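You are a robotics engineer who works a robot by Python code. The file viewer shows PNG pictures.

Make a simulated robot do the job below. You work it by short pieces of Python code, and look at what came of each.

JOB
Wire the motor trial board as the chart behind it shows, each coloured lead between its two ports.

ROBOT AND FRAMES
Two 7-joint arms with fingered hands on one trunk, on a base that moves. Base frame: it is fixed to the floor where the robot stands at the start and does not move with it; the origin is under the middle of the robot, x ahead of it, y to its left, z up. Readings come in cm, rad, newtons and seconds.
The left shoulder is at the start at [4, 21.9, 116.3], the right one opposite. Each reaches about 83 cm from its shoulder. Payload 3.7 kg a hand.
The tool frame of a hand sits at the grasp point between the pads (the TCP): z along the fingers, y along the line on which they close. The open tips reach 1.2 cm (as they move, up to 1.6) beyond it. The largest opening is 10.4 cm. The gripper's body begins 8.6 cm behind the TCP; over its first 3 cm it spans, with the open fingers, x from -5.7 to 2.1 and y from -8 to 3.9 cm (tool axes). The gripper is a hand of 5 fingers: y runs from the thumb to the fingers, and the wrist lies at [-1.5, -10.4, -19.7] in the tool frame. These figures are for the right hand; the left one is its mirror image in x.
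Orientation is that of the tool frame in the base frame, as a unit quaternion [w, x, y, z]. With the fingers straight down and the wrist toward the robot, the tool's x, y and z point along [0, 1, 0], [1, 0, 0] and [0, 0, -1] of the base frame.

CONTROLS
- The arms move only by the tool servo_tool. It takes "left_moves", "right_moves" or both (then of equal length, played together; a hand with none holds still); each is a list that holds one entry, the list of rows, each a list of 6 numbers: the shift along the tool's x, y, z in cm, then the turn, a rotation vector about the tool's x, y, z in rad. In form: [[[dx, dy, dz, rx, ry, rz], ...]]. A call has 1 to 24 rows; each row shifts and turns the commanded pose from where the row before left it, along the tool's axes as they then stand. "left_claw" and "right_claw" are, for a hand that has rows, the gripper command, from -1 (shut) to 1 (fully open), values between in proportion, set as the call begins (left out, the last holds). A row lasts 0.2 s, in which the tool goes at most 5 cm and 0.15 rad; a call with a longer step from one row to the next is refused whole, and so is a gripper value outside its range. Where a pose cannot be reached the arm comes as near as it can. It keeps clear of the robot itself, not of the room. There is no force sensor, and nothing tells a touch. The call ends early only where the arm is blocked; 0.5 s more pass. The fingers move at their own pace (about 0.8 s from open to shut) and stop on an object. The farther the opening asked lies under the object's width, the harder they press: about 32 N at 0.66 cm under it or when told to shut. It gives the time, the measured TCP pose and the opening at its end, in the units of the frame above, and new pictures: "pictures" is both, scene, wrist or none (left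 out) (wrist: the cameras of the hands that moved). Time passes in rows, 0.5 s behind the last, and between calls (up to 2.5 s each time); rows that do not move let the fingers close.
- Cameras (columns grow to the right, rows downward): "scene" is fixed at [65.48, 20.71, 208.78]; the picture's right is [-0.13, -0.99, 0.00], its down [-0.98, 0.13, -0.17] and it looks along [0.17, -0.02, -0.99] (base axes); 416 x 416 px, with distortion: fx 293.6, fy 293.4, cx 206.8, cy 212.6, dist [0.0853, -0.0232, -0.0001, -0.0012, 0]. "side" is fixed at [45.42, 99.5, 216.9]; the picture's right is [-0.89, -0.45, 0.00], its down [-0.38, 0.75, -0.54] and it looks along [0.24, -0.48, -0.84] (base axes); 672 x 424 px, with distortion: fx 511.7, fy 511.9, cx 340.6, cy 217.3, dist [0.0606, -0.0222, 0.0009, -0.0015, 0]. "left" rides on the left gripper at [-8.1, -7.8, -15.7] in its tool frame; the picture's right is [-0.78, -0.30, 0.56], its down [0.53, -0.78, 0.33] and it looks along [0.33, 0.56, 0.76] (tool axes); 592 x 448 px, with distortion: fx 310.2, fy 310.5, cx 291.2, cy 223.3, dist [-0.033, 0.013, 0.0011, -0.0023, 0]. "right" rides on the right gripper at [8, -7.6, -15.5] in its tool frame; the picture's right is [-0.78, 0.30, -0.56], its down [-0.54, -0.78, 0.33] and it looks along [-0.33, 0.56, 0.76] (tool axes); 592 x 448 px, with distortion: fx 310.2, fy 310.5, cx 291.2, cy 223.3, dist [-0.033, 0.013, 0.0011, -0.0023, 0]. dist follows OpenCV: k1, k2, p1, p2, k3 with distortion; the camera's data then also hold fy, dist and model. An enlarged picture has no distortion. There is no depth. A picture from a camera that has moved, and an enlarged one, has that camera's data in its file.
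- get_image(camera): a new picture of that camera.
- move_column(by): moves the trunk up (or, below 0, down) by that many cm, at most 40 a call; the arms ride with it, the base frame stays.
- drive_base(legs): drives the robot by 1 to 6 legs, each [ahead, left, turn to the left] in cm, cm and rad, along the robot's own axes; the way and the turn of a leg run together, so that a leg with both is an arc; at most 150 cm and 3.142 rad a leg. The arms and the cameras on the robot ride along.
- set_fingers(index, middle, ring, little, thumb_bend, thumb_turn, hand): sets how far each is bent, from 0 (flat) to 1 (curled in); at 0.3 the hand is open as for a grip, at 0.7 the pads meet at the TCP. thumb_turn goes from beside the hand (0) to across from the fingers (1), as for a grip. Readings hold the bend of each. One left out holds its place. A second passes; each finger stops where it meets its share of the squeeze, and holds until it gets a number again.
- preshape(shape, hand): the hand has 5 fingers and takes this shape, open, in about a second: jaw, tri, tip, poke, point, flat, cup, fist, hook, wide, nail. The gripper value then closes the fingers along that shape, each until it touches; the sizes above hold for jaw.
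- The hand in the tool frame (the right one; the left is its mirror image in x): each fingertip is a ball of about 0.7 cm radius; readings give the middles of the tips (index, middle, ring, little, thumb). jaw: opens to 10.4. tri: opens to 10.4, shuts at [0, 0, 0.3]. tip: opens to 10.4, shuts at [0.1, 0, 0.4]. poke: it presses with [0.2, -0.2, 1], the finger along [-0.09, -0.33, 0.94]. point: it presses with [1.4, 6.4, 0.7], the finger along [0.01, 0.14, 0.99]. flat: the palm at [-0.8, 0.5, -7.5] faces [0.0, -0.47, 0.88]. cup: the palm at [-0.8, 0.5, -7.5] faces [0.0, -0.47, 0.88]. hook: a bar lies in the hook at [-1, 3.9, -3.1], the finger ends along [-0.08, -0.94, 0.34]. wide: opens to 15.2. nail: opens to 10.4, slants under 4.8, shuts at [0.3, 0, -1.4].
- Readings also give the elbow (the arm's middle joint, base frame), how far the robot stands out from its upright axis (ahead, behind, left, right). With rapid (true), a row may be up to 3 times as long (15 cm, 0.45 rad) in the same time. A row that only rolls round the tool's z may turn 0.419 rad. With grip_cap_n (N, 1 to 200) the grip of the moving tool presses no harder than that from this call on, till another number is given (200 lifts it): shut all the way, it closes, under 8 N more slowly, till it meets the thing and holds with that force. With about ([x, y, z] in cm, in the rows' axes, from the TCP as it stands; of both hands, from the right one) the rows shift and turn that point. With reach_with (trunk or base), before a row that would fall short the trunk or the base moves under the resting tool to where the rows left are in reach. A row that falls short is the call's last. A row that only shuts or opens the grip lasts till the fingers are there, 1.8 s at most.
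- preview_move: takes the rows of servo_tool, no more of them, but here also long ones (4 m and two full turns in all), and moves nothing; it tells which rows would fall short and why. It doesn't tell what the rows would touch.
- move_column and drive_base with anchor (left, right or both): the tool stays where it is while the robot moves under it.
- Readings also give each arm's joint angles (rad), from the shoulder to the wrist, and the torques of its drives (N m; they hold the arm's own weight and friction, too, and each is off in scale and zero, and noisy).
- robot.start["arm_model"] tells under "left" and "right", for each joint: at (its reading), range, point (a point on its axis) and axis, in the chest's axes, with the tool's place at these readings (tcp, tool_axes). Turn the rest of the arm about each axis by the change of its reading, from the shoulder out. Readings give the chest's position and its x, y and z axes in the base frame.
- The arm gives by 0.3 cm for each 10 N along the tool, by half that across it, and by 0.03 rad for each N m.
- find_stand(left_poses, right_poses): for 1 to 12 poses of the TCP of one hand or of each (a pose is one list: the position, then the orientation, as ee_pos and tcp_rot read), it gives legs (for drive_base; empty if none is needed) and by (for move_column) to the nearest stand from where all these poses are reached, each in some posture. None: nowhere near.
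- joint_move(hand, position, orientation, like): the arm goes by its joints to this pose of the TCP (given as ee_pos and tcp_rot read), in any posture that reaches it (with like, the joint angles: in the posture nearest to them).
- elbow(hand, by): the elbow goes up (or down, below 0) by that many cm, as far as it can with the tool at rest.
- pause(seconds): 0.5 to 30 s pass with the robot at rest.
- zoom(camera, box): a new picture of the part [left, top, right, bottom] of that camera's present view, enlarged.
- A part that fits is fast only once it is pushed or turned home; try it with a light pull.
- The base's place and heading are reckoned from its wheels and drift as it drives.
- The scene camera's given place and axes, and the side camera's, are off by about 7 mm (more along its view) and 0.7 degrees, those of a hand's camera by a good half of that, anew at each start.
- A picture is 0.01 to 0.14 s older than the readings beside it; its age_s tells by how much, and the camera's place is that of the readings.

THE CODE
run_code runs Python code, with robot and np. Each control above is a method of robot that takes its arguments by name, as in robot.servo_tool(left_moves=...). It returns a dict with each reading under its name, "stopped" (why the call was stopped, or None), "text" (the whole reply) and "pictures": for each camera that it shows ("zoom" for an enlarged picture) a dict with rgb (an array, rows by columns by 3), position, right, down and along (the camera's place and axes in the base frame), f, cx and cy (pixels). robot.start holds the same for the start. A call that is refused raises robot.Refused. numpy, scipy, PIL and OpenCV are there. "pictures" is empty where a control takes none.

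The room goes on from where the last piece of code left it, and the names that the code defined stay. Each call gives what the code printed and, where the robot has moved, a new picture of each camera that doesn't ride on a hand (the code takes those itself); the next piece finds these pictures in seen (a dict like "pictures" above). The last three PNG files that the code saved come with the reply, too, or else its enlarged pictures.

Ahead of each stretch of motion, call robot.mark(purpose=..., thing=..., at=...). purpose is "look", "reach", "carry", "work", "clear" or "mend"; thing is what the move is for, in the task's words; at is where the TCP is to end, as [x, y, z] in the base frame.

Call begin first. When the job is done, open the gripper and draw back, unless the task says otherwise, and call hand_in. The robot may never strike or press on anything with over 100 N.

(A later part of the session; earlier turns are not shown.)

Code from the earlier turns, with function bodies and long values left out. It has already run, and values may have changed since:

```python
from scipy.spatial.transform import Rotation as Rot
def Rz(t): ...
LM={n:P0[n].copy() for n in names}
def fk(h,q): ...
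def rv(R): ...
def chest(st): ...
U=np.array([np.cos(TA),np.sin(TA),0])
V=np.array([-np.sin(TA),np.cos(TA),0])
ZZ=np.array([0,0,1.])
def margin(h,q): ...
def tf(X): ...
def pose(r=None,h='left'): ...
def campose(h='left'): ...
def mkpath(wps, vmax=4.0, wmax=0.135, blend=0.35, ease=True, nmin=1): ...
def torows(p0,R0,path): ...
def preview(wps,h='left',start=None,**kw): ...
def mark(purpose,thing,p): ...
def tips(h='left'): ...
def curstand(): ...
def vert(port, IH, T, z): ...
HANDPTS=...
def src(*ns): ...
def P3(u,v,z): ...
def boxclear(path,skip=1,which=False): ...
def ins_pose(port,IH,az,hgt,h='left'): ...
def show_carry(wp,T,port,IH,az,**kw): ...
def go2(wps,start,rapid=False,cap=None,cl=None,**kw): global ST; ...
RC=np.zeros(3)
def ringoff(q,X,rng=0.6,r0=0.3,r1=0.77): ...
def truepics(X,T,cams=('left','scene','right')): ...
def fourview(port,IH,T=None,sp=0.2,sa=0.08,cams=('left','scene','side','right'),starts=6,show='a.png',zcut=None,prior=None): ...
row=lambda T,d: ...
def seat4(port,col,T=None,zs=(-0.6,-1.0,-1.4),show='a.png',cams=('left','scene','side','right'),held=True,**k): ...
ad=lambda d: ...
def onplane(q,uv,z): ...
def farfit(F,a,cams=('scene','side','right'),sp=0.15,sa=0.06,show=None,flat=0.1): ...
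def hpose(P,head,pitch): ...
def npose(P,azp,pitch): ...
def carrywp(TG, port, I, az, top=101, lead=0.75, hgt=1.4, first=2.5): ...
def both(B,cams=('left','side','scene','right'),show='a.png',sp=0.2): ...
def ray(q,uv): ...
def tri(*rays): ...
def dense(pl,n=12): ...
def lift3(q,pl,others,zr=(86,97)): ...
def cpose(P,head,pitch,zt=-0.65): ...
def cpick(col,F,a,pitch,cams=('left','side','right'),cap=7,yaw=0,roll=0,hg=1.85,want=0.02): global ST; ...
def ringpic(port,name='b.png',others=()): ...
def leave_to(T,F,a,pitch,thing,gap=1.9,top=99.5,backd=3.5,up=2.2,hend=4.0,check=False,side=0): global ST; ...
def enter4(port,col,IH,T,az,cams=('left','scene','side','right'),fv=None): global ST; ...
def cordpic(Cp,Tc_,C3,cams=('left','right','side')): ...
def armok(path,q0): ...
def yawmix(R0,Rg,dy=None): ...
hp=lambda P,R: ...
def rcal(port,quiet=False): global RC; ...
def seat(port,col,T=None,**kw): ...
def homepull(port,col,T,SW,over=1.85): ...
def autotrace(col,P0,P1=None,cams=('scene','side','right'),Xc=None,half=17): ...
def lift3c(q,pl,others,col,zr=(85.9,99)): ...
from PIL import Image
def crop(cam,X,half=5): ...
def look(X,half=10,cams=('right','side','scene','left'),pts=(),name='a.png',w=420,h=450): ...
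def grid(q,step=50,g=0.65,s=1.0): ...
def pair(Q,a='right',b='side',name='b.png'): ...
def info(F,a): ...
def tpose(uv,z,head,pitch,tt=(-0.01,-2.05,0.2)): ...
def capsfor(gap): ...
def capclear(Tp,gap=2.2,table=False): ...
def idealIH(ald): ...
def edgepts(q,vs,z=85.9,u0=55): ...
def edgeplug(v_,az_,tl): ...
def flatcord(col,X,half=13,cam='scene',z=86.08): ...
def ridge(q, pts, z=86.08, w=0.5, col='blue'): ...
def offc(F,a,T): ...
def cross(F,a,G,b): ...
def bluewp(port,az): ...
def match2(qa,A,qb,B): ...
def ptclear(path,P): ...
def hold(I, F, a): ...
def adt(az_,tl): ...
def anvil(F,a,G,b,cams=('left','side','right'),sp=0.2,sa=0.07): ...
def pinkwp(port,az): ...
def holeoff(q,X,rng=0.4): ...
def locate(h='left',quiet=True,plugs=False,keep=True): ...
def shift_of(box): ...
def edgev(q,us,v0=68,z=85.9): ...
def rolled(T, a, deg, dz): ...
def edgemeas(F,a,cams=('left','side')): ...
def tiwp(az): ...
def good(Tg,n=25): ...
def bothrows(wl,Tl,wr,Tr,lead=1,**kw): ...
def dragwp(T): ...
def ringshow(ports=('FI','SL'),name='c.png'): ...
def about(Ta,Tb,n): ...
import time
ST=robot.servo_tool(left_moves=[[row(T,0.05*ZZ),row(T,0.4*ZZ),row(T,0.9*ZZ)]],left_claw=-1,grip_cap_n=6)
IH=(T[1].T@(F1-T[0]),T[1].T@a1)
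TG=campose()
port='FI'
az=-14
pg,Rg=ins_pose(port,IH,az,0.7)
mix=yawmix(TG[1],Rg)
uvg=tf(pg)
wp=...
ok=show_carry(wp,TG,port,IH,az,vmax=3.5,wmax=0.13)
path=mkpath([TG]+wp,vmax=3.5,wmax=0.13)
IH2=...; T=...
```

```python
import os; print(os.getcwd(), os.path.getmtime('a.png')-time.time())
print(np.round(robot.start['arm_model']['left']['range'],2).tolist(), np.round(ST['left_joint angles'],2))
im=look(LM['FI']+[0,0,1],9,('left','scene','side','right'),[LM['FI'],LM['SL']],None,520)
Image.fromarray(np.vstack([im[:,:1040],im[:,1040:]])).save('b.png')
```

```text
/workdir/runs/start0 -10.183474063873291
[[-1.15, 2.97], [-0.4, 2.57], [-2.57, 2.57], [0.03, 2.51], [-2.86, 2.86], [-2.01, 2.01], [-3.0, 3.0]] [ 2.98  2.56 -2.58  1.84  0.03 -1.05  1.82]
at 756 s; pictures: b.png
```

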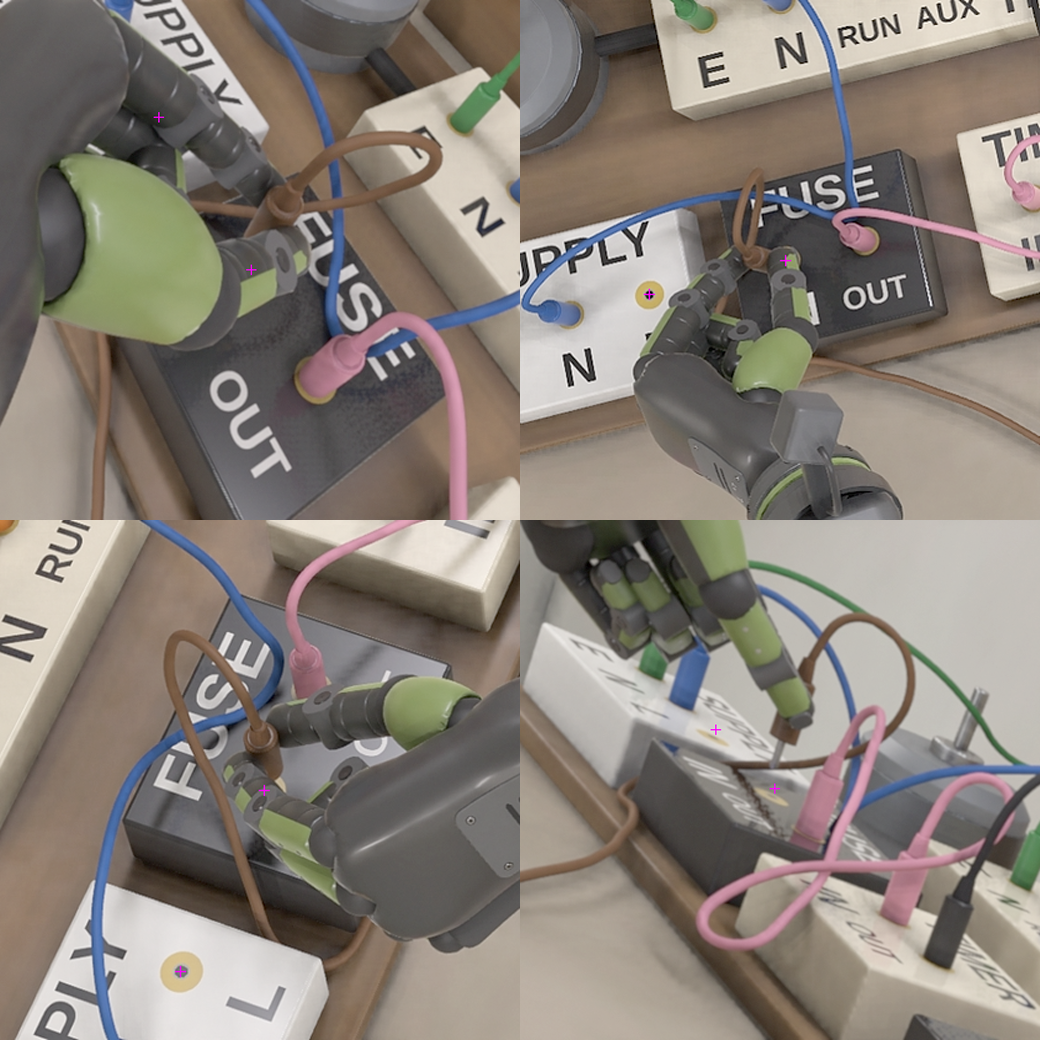

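```python
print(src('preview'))
X=LM['FI']
for hg in (0.3,-1.42,-2.9):
    tgt=vert('FI',IH2,T,hg)
    print(hg,preview([tgt],start=T)['text'][:600])
print(pose()[0],campose()[0],T[0]); print(ST['text'])
```

```text
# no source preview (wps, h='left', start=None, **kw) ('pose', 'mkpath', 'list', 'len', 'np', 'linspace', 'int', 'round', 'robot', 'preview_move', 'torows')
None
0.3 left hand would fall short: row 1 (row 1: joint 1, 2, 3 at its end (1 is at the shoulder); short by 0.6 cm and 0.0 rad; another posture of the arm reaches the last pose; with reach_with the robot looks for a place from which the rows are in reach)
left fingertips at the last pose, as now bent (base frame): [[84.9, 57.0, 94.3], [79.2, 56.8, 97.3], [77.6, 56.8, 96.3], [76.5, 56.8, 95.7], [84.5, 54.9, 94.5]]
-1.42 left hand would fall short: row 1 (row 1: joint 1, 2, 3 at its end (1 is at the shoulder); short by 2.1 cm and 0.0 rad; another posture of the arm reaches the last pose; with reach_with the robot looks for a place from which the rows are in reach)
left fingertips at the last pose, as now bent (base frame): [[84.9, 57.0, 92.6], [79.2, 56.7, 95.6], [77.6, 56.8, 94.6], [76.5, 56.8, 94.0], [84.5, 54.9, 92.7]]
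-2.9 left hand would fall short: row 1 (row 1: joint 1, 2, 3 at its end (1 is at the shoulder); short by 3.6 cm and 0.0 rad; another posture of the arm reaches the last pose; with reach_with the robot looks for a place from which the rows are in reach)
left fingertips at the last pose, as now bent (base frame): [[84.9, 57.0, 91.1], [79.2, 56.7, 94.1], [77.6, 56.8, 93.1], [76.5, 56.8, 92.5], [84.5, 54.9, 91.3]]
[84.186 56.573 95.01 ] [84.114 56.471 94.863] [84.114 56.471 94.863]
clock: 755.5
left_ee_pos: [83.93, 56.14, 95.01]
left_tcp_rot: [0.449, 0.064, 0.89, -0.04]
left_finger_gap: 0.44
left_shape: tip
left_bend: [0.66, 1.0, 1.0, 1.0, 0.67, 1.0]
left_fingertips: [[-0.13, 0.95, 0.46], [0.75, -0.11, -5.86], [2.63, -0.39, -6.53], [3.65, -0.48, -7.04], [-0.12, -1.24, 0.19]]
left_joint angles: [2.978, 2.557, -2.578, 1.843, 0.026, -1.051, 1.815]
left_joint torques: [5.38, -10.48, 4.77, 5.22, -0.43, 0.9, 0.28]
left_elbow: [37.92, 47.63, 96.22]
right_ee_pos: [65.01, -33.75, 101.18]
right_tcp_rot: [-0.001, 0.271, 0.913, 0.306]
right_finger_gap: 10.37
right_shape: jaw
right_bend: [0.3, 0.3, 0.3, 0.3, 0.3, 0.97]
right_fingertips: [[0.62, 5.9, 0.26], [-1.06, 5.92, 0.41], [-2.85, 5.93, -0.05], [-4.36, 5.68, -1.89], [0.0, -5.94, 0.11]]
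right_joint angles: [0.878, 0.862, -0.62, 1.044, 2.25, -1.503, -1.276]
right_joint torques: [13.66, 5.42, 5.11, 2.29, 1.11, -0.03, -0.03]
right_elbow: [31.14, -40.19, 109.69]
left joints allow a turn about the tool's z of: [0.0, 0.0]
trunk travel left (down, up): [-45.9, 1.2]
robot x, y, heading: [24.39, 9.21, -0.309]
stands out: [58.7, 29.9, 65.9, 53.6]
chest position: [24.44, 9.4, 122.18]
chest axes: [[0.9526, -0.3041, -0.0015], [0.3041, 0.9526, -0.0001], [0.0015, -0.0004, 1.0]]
at 756 s; pictures: scene, side
```

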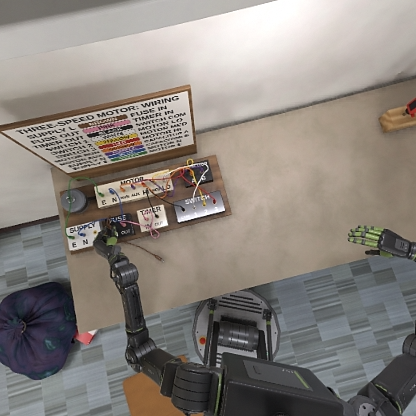

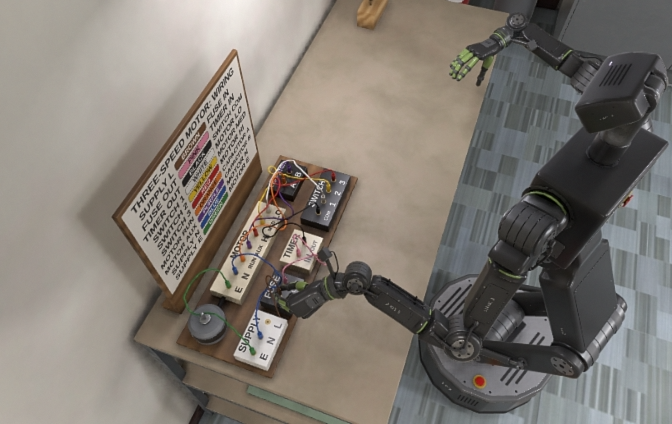

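```python
def jac(q,h='left'):
    x,R,Ps,As=fk(h,q); return np.vstack([np.array([np.cross(As[i],x-Ps[i]) for i in range(7)]).T,20*np.array(As).T]),x,R
def solveq(q,p,R,n=30):
    q=q.copy()
    for _ in range(n):
        J,x,Rq=jac(q); e=np.r_[p-x,20*Rot.from_matrix(R@Rq.T).as_rotvec()]; q+=J.T@np.linalg.solve(J@J.T+1e-3*np.eye(6),e)*0.8
    return q
def manifold(q,p,R,steps=40,ds=0.1,sg=1):
    q=solveq(q,p,R); out=[q]; prev=None
    for _ in range(steps):
        J,_,_=jac(q); n=np.linalg.svd(J)[2][-1]
        if prev is None: n=n*sg*np.sign(n[6])
        elif n@prev<0: n=-n
        prev=n; q=solveq(q+ds*n,p,R,8); out.append(q)
    return np.array(out)
q0=np.array(ST['left_joint angles']); Rc,tc=chest(curstand()); x0,R0_,_,_=fk('left',q0)
for dz in (0,-3.7,+3,+6):
    M=manifold(q0,x0+[0,0,dz],R0_,steps=30,ds=0.15)
    print('tool dz',dz)
    for q in M[::2]:
        el=Rc@fk('left',q)[2][3]+tc; print('  ',q.round(2),'mg %.3f'%margin('left',q),'elbow',el.round(1))
```

```text
tool dz 0
   [ 2.98  2.56 -2.58  1.84  0.03 -1.05  1.82] mg -0.012 elbow [38.2 47.7 96.5]
   [ 2.87  2.4  -2.66  1.84  0.05 -1.04  2.03] mg -0.092 elbow [37.4 51.7 99.8]
   [ 2.76  2.25 -2.72  1.84  0.07 -1.03  2.25] mg -0.158 elbow [ 37.4  55.1 103.7]
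   [ 2.64  2.09 -2.77  1.84  0.08 -1.02  2.47] mg -0.205 elbow [ 38.1  57.7 108.2]
   [ 2.5   1.93 -2.78  1.84  0.09 -1.    2.68] mg -0.218 elbow [ 39.4  59.4 112.7]
   [ 2.31  1.8  -2.73  1.84  0.1  -0.99  2.86] mg -0.161 elbow [ 41.   60.1 116.6]
   [ 2.1   1.72 -2.59  1.84  0.1  -0.98  2.97] mg -0.020 elbow [ 42.2  60.2 118.9]
   [ 1.87  1.68 -2.4   1.84  0.1  -0.98  3.04] mg -0.034 elbow [ 43.   60.1 120.2]
   [ 1.65  1.66 -2.21  1.84  0.1  -0.97  3.08] mg -0.074 elbow [ 43.4  60.  121. ]
   [ 1.43  1.65 -2.01  1.84  0.1  -0.97  3.1 ] mg -0.102 elbow [ 43.8  59.9 121.5]
   [ 1.21  1.64 -1.8   1.84  0.1  -0.97  3.13] mg -0.125 elbow [ 44.   59.9 122. ]
   [ 0.99  1.64 -1.6   1.84  0.1  -0.97  3.15] mg -0.146 elbow [ 44.3  59.8 122.4]
   [ 0.77  1.64 -1.39  1.84  0.1  -0.96  3.17] mg -0.167 elbow [ 44.6  59.7 122.7]
   [ 0.55  1.65 -1.19  1.84  0.1  -0.96  3.19] mg -0.189 elbow [ 44.9  59.6 123.2]
   [ 0.33  1.66 -0.99  1.84  0.1  -0.96  3.22] mg -0.216 elbow [ 45.2  59.5 123.7]
   [ 0.11  1.68 -0.79  1.84  0.1  -0.96  3.25] mg -0.251 elbow [ 45.7  59.3 124.3]
tool dz -3.7
   [ 2.97  2.61 -2.6   1.77 -0.03 -0.95  1.84] mg -0.042 elbow [37.5 46.5 95.6]
   [ 2.87  2.46 -2.7   1.77 -0.03 -0.95  2.06] mg -0.134 elbow [36.9 50.5 98.5]
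   [ 2.78  2.3  -2.79  1.77 -0.02 -0.96  2.28] mg -0.223 elbow [ 37.1  54.  102.2]
   [ 2.7   2.14 -2.87  1.77 -0.01 -0.96  2.51] mg -0.307 elbow [ 38.   56.7 106.3]
   [ 2.62  1.98 -2.95  1.77 -0.   -0.96  2.73] mg -0.387 elbow [ 39.6  58.6 110.7]
   [ 2.54  1.81 -3.03  1.77  0.   -0.96  2.95] mg -0.464 elbow [ 41.9  59.6 115.1]
   [ 2.45  1.64 -3.1   1.77  0.01 -0.96  3.17] mg -0.530 elbow [ 44.7  59.5 119.3]
   [ 2.34  1.58 -3.03  1.77  0.01 -0.96  3.25] mg -0.468 elbow [ 45.8  59.3 120.7]
   [ 2.12  1.57 -2.83  1.77  0.02 -0.96  3.26] mg -0.261 elbow [ 45.9  59.2 120.9]
   [ 1.91  1.57 -2.61  1.77  0.02 -0.96  3.27] mg -0.263 elbow [ 45.9  59.2 120.9]
   [ 1.7   1.57 -2.4   1.77  0.02 -0.96  3.27] mg -0.264 elbow [ 46.   59.2 120.9]
   [ 1.48  1.57 -2.19  1.77  0.02 -0.96  3.27] mg -0.264 elbow [ 46.   59.2 121. ]
   [ 1.27  1.57 -1.98  1.77  0.02 -0.96  3.27] mg -0.265 elbow [ 46.   59.2 121. ]
   [ 1.06  1.57 -1.77  1.77  0.02 -0.96  3.27] mg -0.265 elbow [ 46.   59.2 121. ]
   [ 0.85  1.57 -1.55  1.77  0.02 -0.96  3.27] mg -0.265 elbow [ 46.   59.2 121. ]
   [ 0.63  1.57 -1.34  1.77  0.02 -0.96  3.27] mg -0.266 elbow [ 46.   59.2 121. ]
tool dz 3
   [ 2.99  2.51 -2.56  1.89  0.07 -1.13  1.8 ] mg -0.026 elbow [39.  48.6 97.3]
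   [ 2.87  2.36 -2.62  1.89  0.11 -1.12  2.01] mg -0.055 elbow [ 38.   52.6 100.8]
   [ 2.74  2.2  -2.66  1.89  0.13 -1.09  2.22] mg -0.099 elbow [ 37.7  55.9 105. ]
   [ 2.59  2.05 -2.68  1.89  0.16 -1.07  2.43] mg -0.111 elbow [ 38.2  58.3 109.5]
   [ 2.41  1.91 -2.64  1.89  0.17 -1.04  2.62] mg -0.070 elbow [ 39.1  59.7 113.8]
   [ 2.2   1.82 -2.53  1.89  0.18 -1.02  2.76] mg 0.040 elbow [ 40.2  60.3 117. ]
   [ 1.98  1.76 -2.37  1.89  0.18 -1.01  2.85] mg 0.147 elbow [ 41.   60.4 119.1]
   [ 1.75  1.73 -2.18  1.89  0.18 -1.    2.92] mg 0.084 elbow [ 41.6  60.4 120.5]
   [ 1.52  1.71 -1.99  1.89  0.18 -0.99  2.97] mg 0.037 elbow [ 42.1  60.4 121.5]
   [ 1.3   1.7  -1.79  1.89  0.18 -0.98  3.  ] mg -0.002 elbow [ 42.5  60.3 122.4]
   [ 1.08  1.69 -1.6   1.89  0.18 -0.98  3.04] mg -0.037 elbow [ 42.9  60.2 123.1]
   [ 0.86  1.7  -1.4   1.89  0.18 -0.97  3.07] mg -0.072 elbow [ 43.3  60.  123.8]
   [ 0.63  1.7  -1.2   1.89  0.18 -0.97  3.11] mg -0.110 elbow [ 43.8  59.9 124.6]
   [ 0.41  1.72 -1.01  1.89  0.18 -0.96  3.16] mg -0.156 elbow [ 44.3  59.6 125.4]
   [ 0.19  1.75 -0.82  1.89  0.17 -0.95  3.22] mg -0.215 elbow [ 45.   59.3 126.6]
   [-0.04  1.8  -0.65  1.89  0.17 -0.94  3.31] mg -0.303 elbow [ 46.1  58.6 128.1]
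tool dz 6
   [ 3.01  2.46 -2.54  1.93  0.12 -1.22  1.78] mg -0.048 elbow [40.  49.6 98.2]
   [ 2.88  2.31 -2.58  1.93  0.16 -1.19  1.99] mg -0.018 elbow [ 38.7  53.5 101.9]
   [ 2.73  2.16 -2.6   1.93  0.2  -1.15  2.19] mg -0.038 elbow [ 38.2  56.6 106.1]
   [ 2.56  2.02 -2.58  1.93  0.23 -1.12  2.38] mg -0.015 elbow [ 38.3  58.8 110.6]
   [ 2.35  1.91 -2.5   1.93  0.25 -1.08  2.55] mg 0.066 elbow [ 38.9  60.  114.5]
   [ 2.13  1.83 -2.36  1.93  0.26 -1.05  2.66] mg 0.202 elbow [ 39.6  60.5 117.4]
   [ 1.9   1.78 -2.2   1.93  0.26 -1.04  2.75] mg 0.253 elbow [ 40.2  60.6 119.5]
   [ 1.68  1.76 -2.01  1.93  0.26 -1.02  2.81] mg 0.190 elbow [ 40.7  60.6 121. ]
   [ 1.45  1.74 -1.83  1.93  0.26 -1.01  2.86] mg 0.137 elbow [ 41.1  60.6 122.2]
   [ 1.22  1.74 -1.63  1.93  0.26 -1.    2.91] mg 0.090 elbow [ 41.5  60.5 123.2]
   [ 1.    1.74 -1.44  1.93  0.26 -0.99  2.96] mg 0.044 elbow [ 42.   60.3 124.3]
   [ 0.77  1.75 -1.25  1.93  0.26 -0.98  3.01] mg -0.005 elbow [ 42.5  60.1 125.3]
   [ 0.55  1.77 -1.06  1.93  0.26 -0.96  3.06] mg -0.063 elbow [ 43.   59.8 126.5]
   [ 0.32  1.8  -0.88  1.93  0.26 -0.95  3.14] mg -0.136 elbow [ 43.8  59.4 128. ]
   [ 0.1   1.85 -0.73  1.93  0.25 -0.93  3.24] mg -0.237 elbow [ 45.   58.6 129.9]
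   [-0.12  1.94 -0.61  1.93  0.23 -0.9   3.38] mg -0.382 elbow [ 46.7  57.2 132.4]
at 756 s; pictures: none, as the robot has not moved
```

```python
print(robot.preview_move(left_moves=[[row(T,1.0*ZZ)]])['text'][:300])
mark('mend','brown lead to FUSE IN: lower the trunk, as the arm is at its joint limits',T[0]+[0,0,1])
p0=campose()[0]
ST=robot.servo_tool(left_moves=[[row(T,1.0*ZZ)]]); print(ST['stopped'],campose()[0]-p0,np.round(ST['left_joint angles'],2))
if (campose()[0]-p0)[2]>0.35:
    ST=robot.move_column(by=-10,anchor='both'); print(ST['stopped'],campose()[0]-p0,np.round(ST['left_joint angles'],2),ST['left_elbow'],ST['chest position'],ST['right_ee_pos'],tips())
```

```text
left hand would fall short: row 1 (row 1: joint 1, 2, 3 at its end (1 is at the shoulder); short by 1.0 cm and 0.0 rad; another posture of the arm reaches the last pose; with reach_with the robot looks for a place from which the rows are in reach)
left fingertips at the last pose, as now bent (base 
None [ 0.001 -0.003 -0.006] [ 2.98  2.56 -2.58  1.84  0.03 -1.05  1.81]
at 756 s; pictures: scene, side
```

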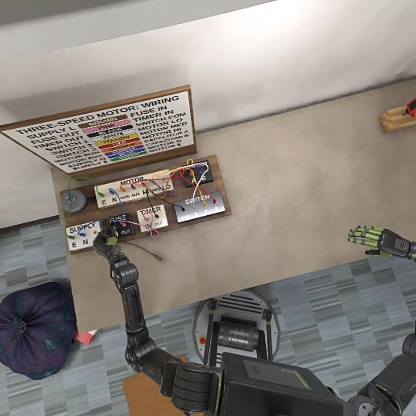

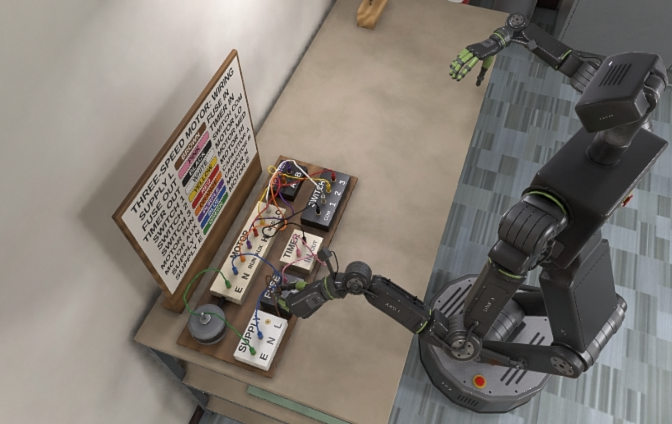

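```python
T=campose()
def pv(d,w=(0,0,0),n=3):
    r=[float(x) for x in np.r_[T[1].T@np.array(d)/n,T[1].T@np.array(w)/n]]
    return robot.preview_move(left_moves=[[r]*n])['text'].split('\n')[0][:150]
for nm,d in [('+u',U),('-u',-U),('+v',V),('-v',-V),('+z',ZZ),('-u+z',-U+ZZ),('+u+z',U+ZZ),('+v+z',V+ZZ),('-v+z',-V+ZZ)]:
    print(nm,pv(3*d))
for nm,w in [('yaw+',ZZ),('yaw-',-ZZ),('aboutV+',V),('aboutV-',-V),('aboutU+',U),('aboutU-',-U)]:
    print(nm,pv(0*ZZ,0.15*w))
# model: best margin reachable nearby, per direction
J,x0,R0_=jac(np.array(ST['left_joint angles'])); n=np.linalg.svd(J)[2][-1]; n*=np.sign(n[6]); Ji=np.linalg.pinv(J); print(n.round(2))
for nm,t in [('u',np.r_[Rc.T@U,0,0,0]),('v',np.r_[Rc.T@V,0,0,0]),('z',np.r_[0,0,1,0,0,0]),('yaw .1',np.r_[0,0,0,0,0,2]),('aboutV .1',np.r_[0,0,0,2*Rc.T@V]),('aboutU .1',np.r_[0,0,0,2*Rc.T@U])]:
    a_=Ji@t; a_=a_-n*a_[2]/n[2]; print(nm,a_.round(3))
```

```text
+u left hand would fall short: row 1, 2, 3 (row 1: joint 1, 2, 3 at its end (1 is at the shoulder); short by 1.0 cm and 0.0 rad; another posture of the a
-u every row is in reach
+v every row is in reach
-v left hand would fall short: row 1, 2, 3 (row 1: joint 1, 2, 3 at its end (1 is at the shoulder); short by 1.0 cm and 0.0 rad; another posture of the a
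+z left hand would fall short: row 1, 2, 3 (row 1: joint 1, 2, 3 at its end (1 is at the shoulder); short by 1.0 cm and 0.0 rad; another posture of the a
-u+z every row is in reach
+u+z left hand would fall short: row 1, 2, 3 (row 1: joint 1, 2, 3 at its end (1 is at the shoulder); short by 1.4 cm and 0.0 rad; another posture of the a
+v+z every row is in reach
-v+z left hand would fall short: row 1, 2, 3 (row 1: joint 1, 2, 3 at its end (1 is at the shoulder); short by 1.4 cm and 0.0 rad; another posture of the a
yaw+ left hand would fall short: row 1, 2, 3 (row 1: joint 1, 2, 3 at its end (1 is at the shoulder); short by 0.0 cm and 0.052 rad; another posture of the
yaw- every row is in reach
aboutV+ every row is in reach
aboutV- every row is in reach
aboutU+ left hand would fall short: row 1, 2, 3 (row 1: joint 1, 2, 3 at its end (1 is at the shoulder); short by 0.0 cm and 0.052 rad; another posture of the
aboutU- every row is in reach
[-0.38 -0.5  -0.28  0.    0.07  0.02  0.73]
u [ 0.058  0.02   0.    -0.036 -0.008  0.005 -0.049]
v [-0.04  -0.048  0.    -0.017  0.03   0.02   0.042]
z [-0.006 -0.027  0.     0.018  0.017 -0.028  0.012]
yaw .1 [ 0.107  0.102  0.     0.013 -0.141 -0.088 -0.018]
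aboutV .1 [ 0.05  -0.029  0.    -0.004  0.065 -0.132 -0.089]
aboutU .1 [ 0.045  0.065  0.     0.008 -0.111  0.005 -0.094]
at 756 s; pictures: scene, side
```

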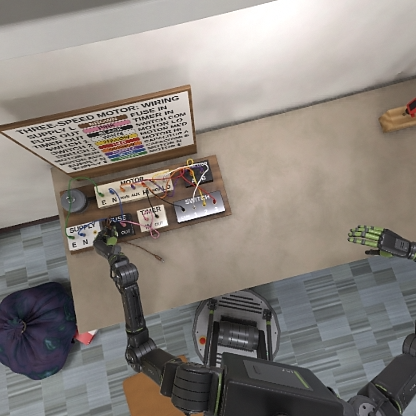

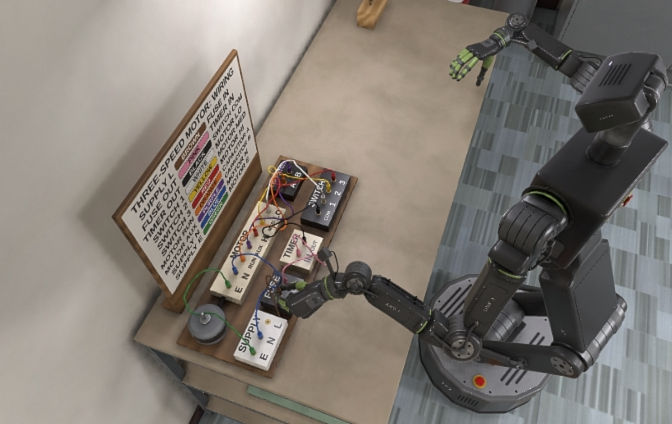

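```python
T=campose(); X=LM['FI']
for dy in (-12,-16,-20,-25):
    Rn=Rz(np.radians(dy))@T[1]
    w1=vert('FI',IH2,(None,Rn),0.45); w2=vert('FI',IH2,(None,Rn),-3.4)
    path=mkpath([T,w1],vmax=1,wmax=0.08)+mkpath([w1,w2],vmax=0.5,wmax=0.08)
    r=robot.preview_move(left_moves=[torows(*T,path)])['text'].split('\n')[0][:120]
    print(dy,len(path),r,boxclear(mkpath([w1,vert('FI',IH2,(None,Rn),-1.5)],vmax=0.5),1,True))
```

```text
-12 13 every row is in reach (0.35, 4, (2, 3))
-16 14 every row is in reach (0.31, 4, (2, 3))
-20 15 every row is in reach (0.31, 4, (2, 3))
-25 16 every row is in reach (0.31, 4, (2, 3))
at 756 s; pictures: scene, side
```

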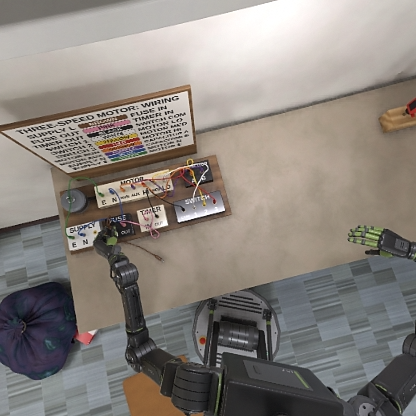

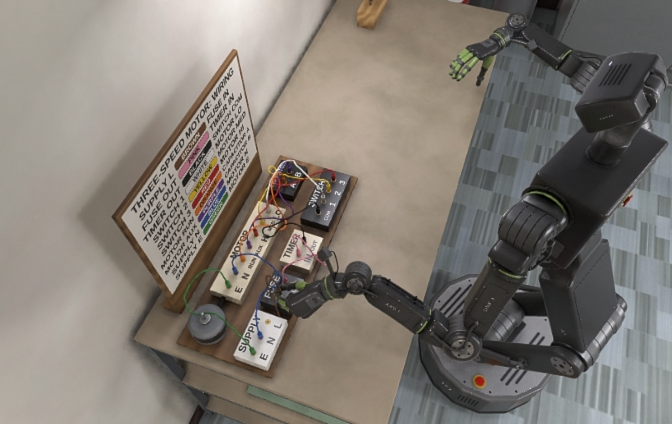

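```python
print(HANDPTS[:6].round(1).tolist())
Rn=Rz(np.radians(-18))@T[1]; az=-32
w1=vert('FI',IH2,(None,Rn),0.55)
mark('carry','brown lead to FUSE IN',w1[0])
path=mkpath([T,w1],vmax=1,wmax=0.09); print([( (p+R@(IH2[0]+1.42*IH2[1])-X).round(2)) for p,R in path])
go2([w1],T,vmax=1,wmax=0.09)
T,IH2,pics=fourview('FI',IH2,sp=.2,sa=.08,starts=8)
```

```text
[[0.0, 0.0, 0.4, 0.7], [-8.6, -8.5, -17.0, 2.0], [4.2, 2.5, -4.2, 1.0], [4.6, 2.0, -8.0, 1.3], [4.5, -4.0, -12.0, 1.6], [-1.2, 3.3, -7.0, 1.3]]
[array([-0.33,  0.07,  0.7 ]), array([-0.23,  0.05,  0.65]), array([-0.14,  0.03,  0.61]), array([-0.04,  0.01,  0.57]), array([0.  , 0.  , 0.55])]
go2 5 rows; off [0.07 0.06 0.08] gap 0.44 clock 757.4 q [ 2.69  2.28 -2.56  1.73  0.46 -0.7   1.73] (array([-0.13,  0.95,  0.46]), array([-0.12, -1.24,  0.19]))
locate: no marks
rcal: no ring
[20.9 38.1 28.7 42.4] [-0.03 -0.   -0.01] tip u 0.01 v 0.07 z 0.52 lean u 0.9 v 0.4 [ 1.7  -0.01  1.68] [0.8  0.03 0.6 ]
at 757 s; pictures: scene, side, a.png
```

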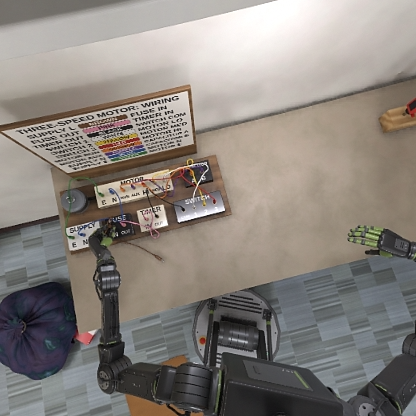

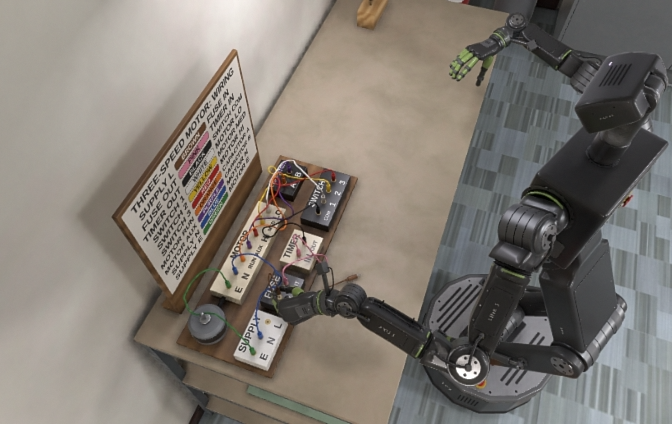

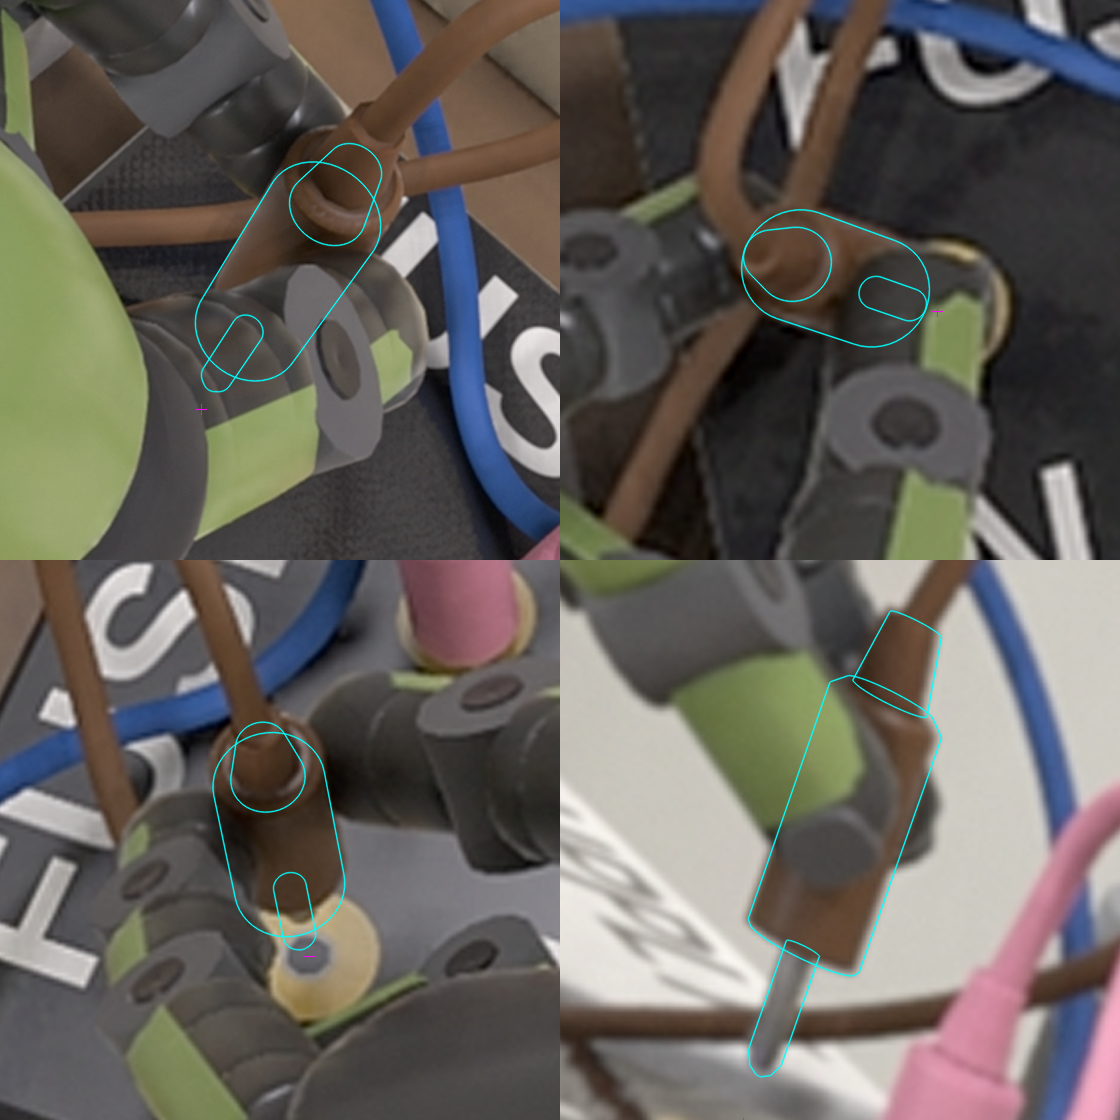

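```python
T0_=campose()
T,IH3,pics=fourview('FI',IH2,T=T0_,sp=.15,sa=.05,starts=8,cams=('scene','side','right'),show=None)
DT=T[1]@(IH3[0]-IH[0]); print('DT',DT.round(2))
if 'locate_old' not in globals(): locate_old=locate
def locate(h='left',quiet=True,plugs=False,keep=True):
    Tc=campose(); T_=locate_old(h,quiet,plugs,keep)
    return T_ if np.linalg.norm(T_[0]-Tc[0])>1e-6 else (Tc[0]+DT,Tc[1])
T,IH2,pics=fourview('FI',(IH[0],IH3[1]),sp=.15,sa=.05,starts=8,show='a.png')
```

```text
rcal: no ring
[36.9 30.4 40.4] [-0.01 -0.   -0.01] tip u -0.04 v 0.06 z 0.54 lean u 0.3 v 0.6 [ 1.69 -0.04  1.64] [0.81 0.03 0.59]
DT [-0.13  0.01 -0.41]
locate: no marks
rcal: no ring
[32.4 36.5 31.1 43.1] [-0.01 -0.04 -0.02] tip u -0.04 v 0.06 z 0.53 lean u 0.1 v 0.0 [1.3  0.04 1.47] [0.8  0.02 0.59]
at 757 s; pictures: a.png
```

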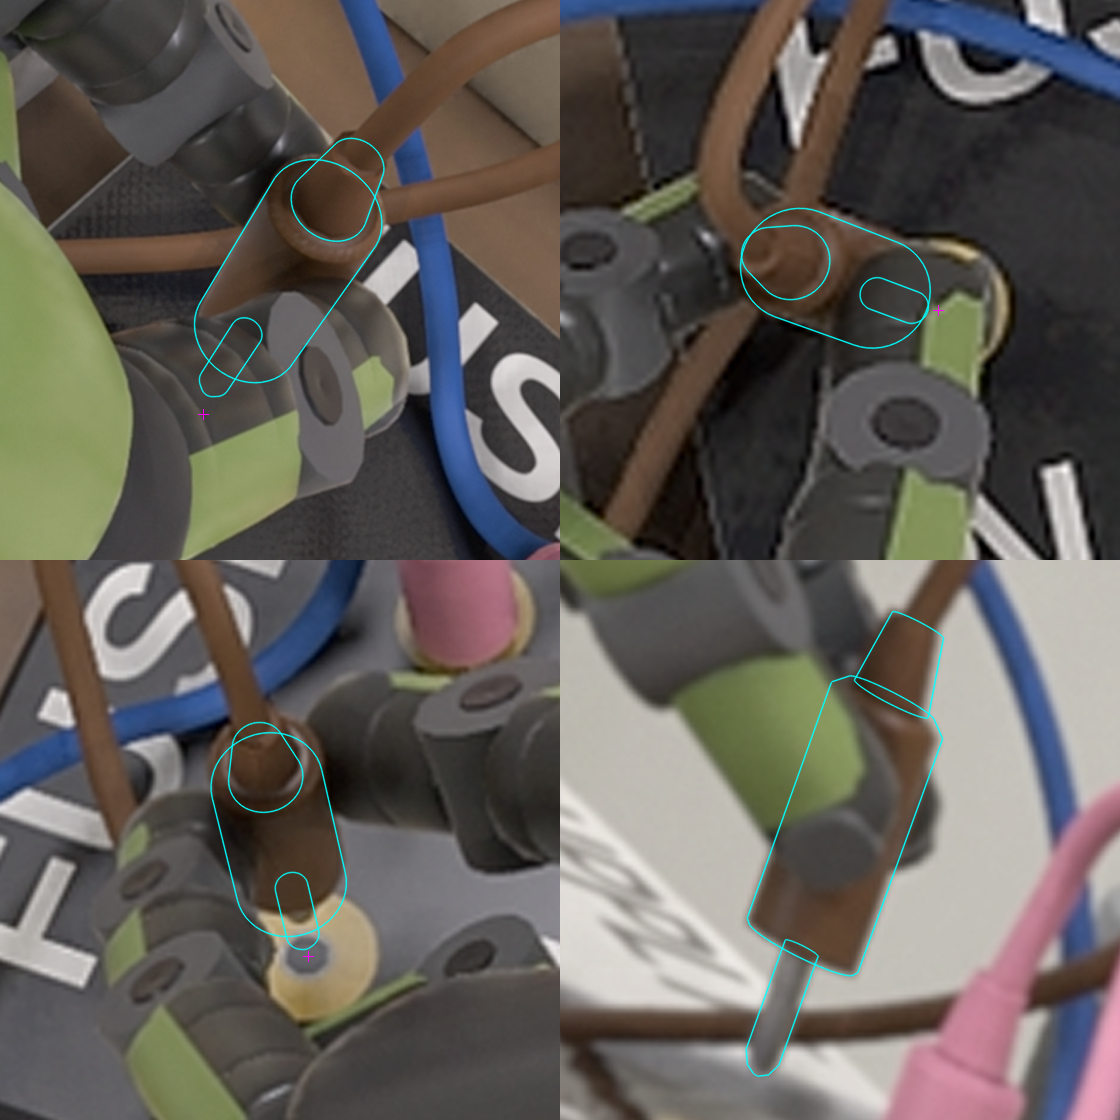

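```python
im=ringshow(name='c.png'); print(RC); rcal('SL'); print(RC); im2=ringshow(name=None); Image.fromarray(np.hstack([im,im2])).save('c.png')
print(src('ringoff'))
```

```text
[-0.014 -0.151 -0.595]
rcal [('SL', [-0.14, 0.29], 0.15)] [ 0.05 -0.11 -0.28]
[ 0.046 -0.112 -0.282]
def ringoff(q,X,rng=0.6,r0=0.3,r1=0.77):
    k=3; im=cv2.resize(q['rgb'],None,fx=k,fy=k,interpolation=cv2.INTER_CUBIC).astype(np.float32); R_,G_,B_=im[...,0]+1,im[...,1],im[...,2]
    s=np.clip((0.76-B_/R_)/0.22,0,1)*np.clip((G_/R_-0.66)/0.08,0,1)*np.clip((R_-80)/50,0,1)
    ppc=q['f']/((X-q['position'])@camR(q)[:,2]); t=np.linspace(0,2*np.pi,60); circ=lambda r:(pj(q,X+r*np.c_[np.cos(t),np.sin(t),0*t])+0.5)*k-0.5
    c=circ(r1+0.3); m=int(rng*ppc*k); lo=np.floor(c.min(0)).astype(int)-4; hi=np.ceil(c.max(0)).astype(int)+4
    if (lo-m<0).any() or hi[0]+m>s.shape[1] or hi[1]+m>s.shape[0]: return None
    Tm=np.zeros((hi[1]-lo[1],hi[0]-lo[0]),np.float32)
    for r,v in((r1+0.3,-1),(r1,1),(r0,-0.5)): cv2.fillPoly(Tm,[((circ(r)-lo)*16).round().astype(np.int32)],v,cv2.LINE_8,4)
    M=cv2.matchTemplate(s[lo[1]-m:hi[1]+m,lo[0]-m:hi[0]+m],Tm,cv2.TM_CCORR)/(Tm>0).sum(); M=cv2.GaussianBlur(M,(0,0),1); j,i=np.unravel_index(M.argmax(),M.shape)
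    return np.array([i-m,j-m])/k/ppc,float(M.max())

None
at 757 s; pictures: c.png
```

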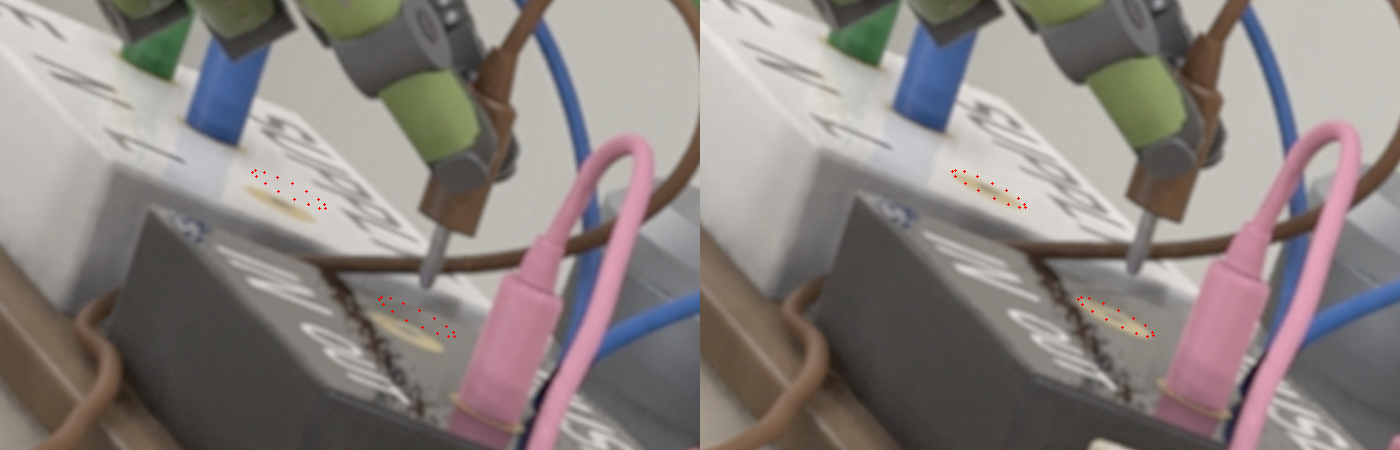

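```python
if 'rcal_old' not in globals(): rcal_old=rcal
def rcal(port,quiet=False): return rcal_old('SL' if port=='FI' else port,quiet)
T0_=campose()
T,IH3,pics=fourview('FI',(IH[0],IH2[1]),T=T0_,sp=.25,sa=.05,starts=10,cams=('scene','side','right'),show=None)
DT=T[1]@(IH3[0]-IH[0]); print('DT',DT.round(2),RC)
T,IH2,pics=fourview('FI',(IH[0],IH3[1]),sp=.15,sa=.05,starts=8,show='a.png')
```

```text
[40.4 36.1 43. ] [-0.01  0.   -0.02] tip u 0.02 v 0.13 z 0.85 lean u 0.9 v 1.7 [1.43 0.   1.47] [0.81 0.05 0.59]
DT [-0.1   0.05 -0.11] [ 0.029 -0.108 -0.288]
locate: no marks
[18.8 40.9 35.2 42.7] [-0.  0. -0.] tip u 0.03 v 0.12 z 0.84 lean u 1.1 v 1.5 [ 1.3  -0.01  1.51] [0.8  0.05 0.59]
at 757 s; pictures: a.png
```

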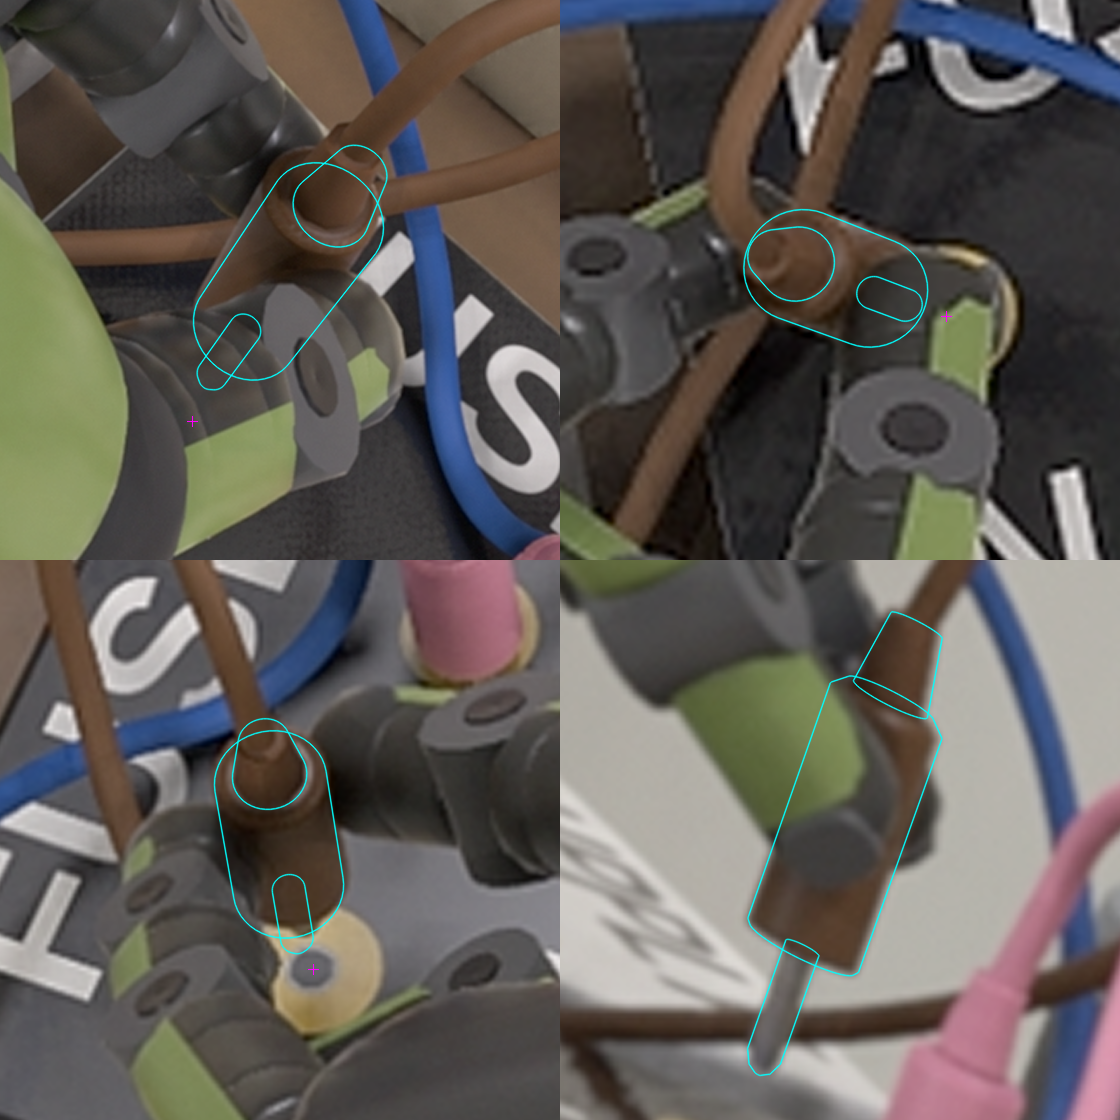

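```python
T,SW=enter4('FI','brown',IH2,T,az,cams=('scene','side','right'))
print(np.round(ST['left_joint angles'],2))
```

```text
go2 2 rows; off [-0.1  -0.04  0.1 ] gap 0.44 clock 758.4 q [ 2.71  2.31 -2.56  1.73  0.45 -0.7   1.71] (array([-0.13,  0.95,  0.46]), array([-0.12, -1.24,  0.19]))
locate: no marks
rcal: no ring
[41.8 35.9 39.3] [0.01 0.02 0.  ] tip u 0.02 v -0.00 z 0.28 lean u 1.3 v 1.8 [1.2  0.21 1.59] [0.8  0.06 0.59]
(array([-0.16,  1.07,  0.52]), array([-0.12, -1.24,  0.19])) [1.2 0.8 2.6]
locate: no marks
[46.2 36.3 34.5] [-0.01 -0.02  0.  ] tip u 0.05 v 0.18 z -0.47 lean u 1.9 v 4.1 [1.15 0.28 1.53] [0.81 0.09 0.58]
locate: no marks
seat4 FI brown gap 0.61 lean u 0.2 v 2.6 [44.7 36.6 34.2] [ 0.01  0.01 -0.02]
force [-2.7  1.   5. ] pinch rel plug: fw -0.18 side -0.01 up -0.22 (array([-0.16,  1.07,  0.52]), array([-0.12, -1.24,  0.19]))
[ 2.78  2.38 -2.56  1.7   0.45 -0.69  1.61]
at 760 s; pictures: scene, side, b.png, a.png, c.png
```

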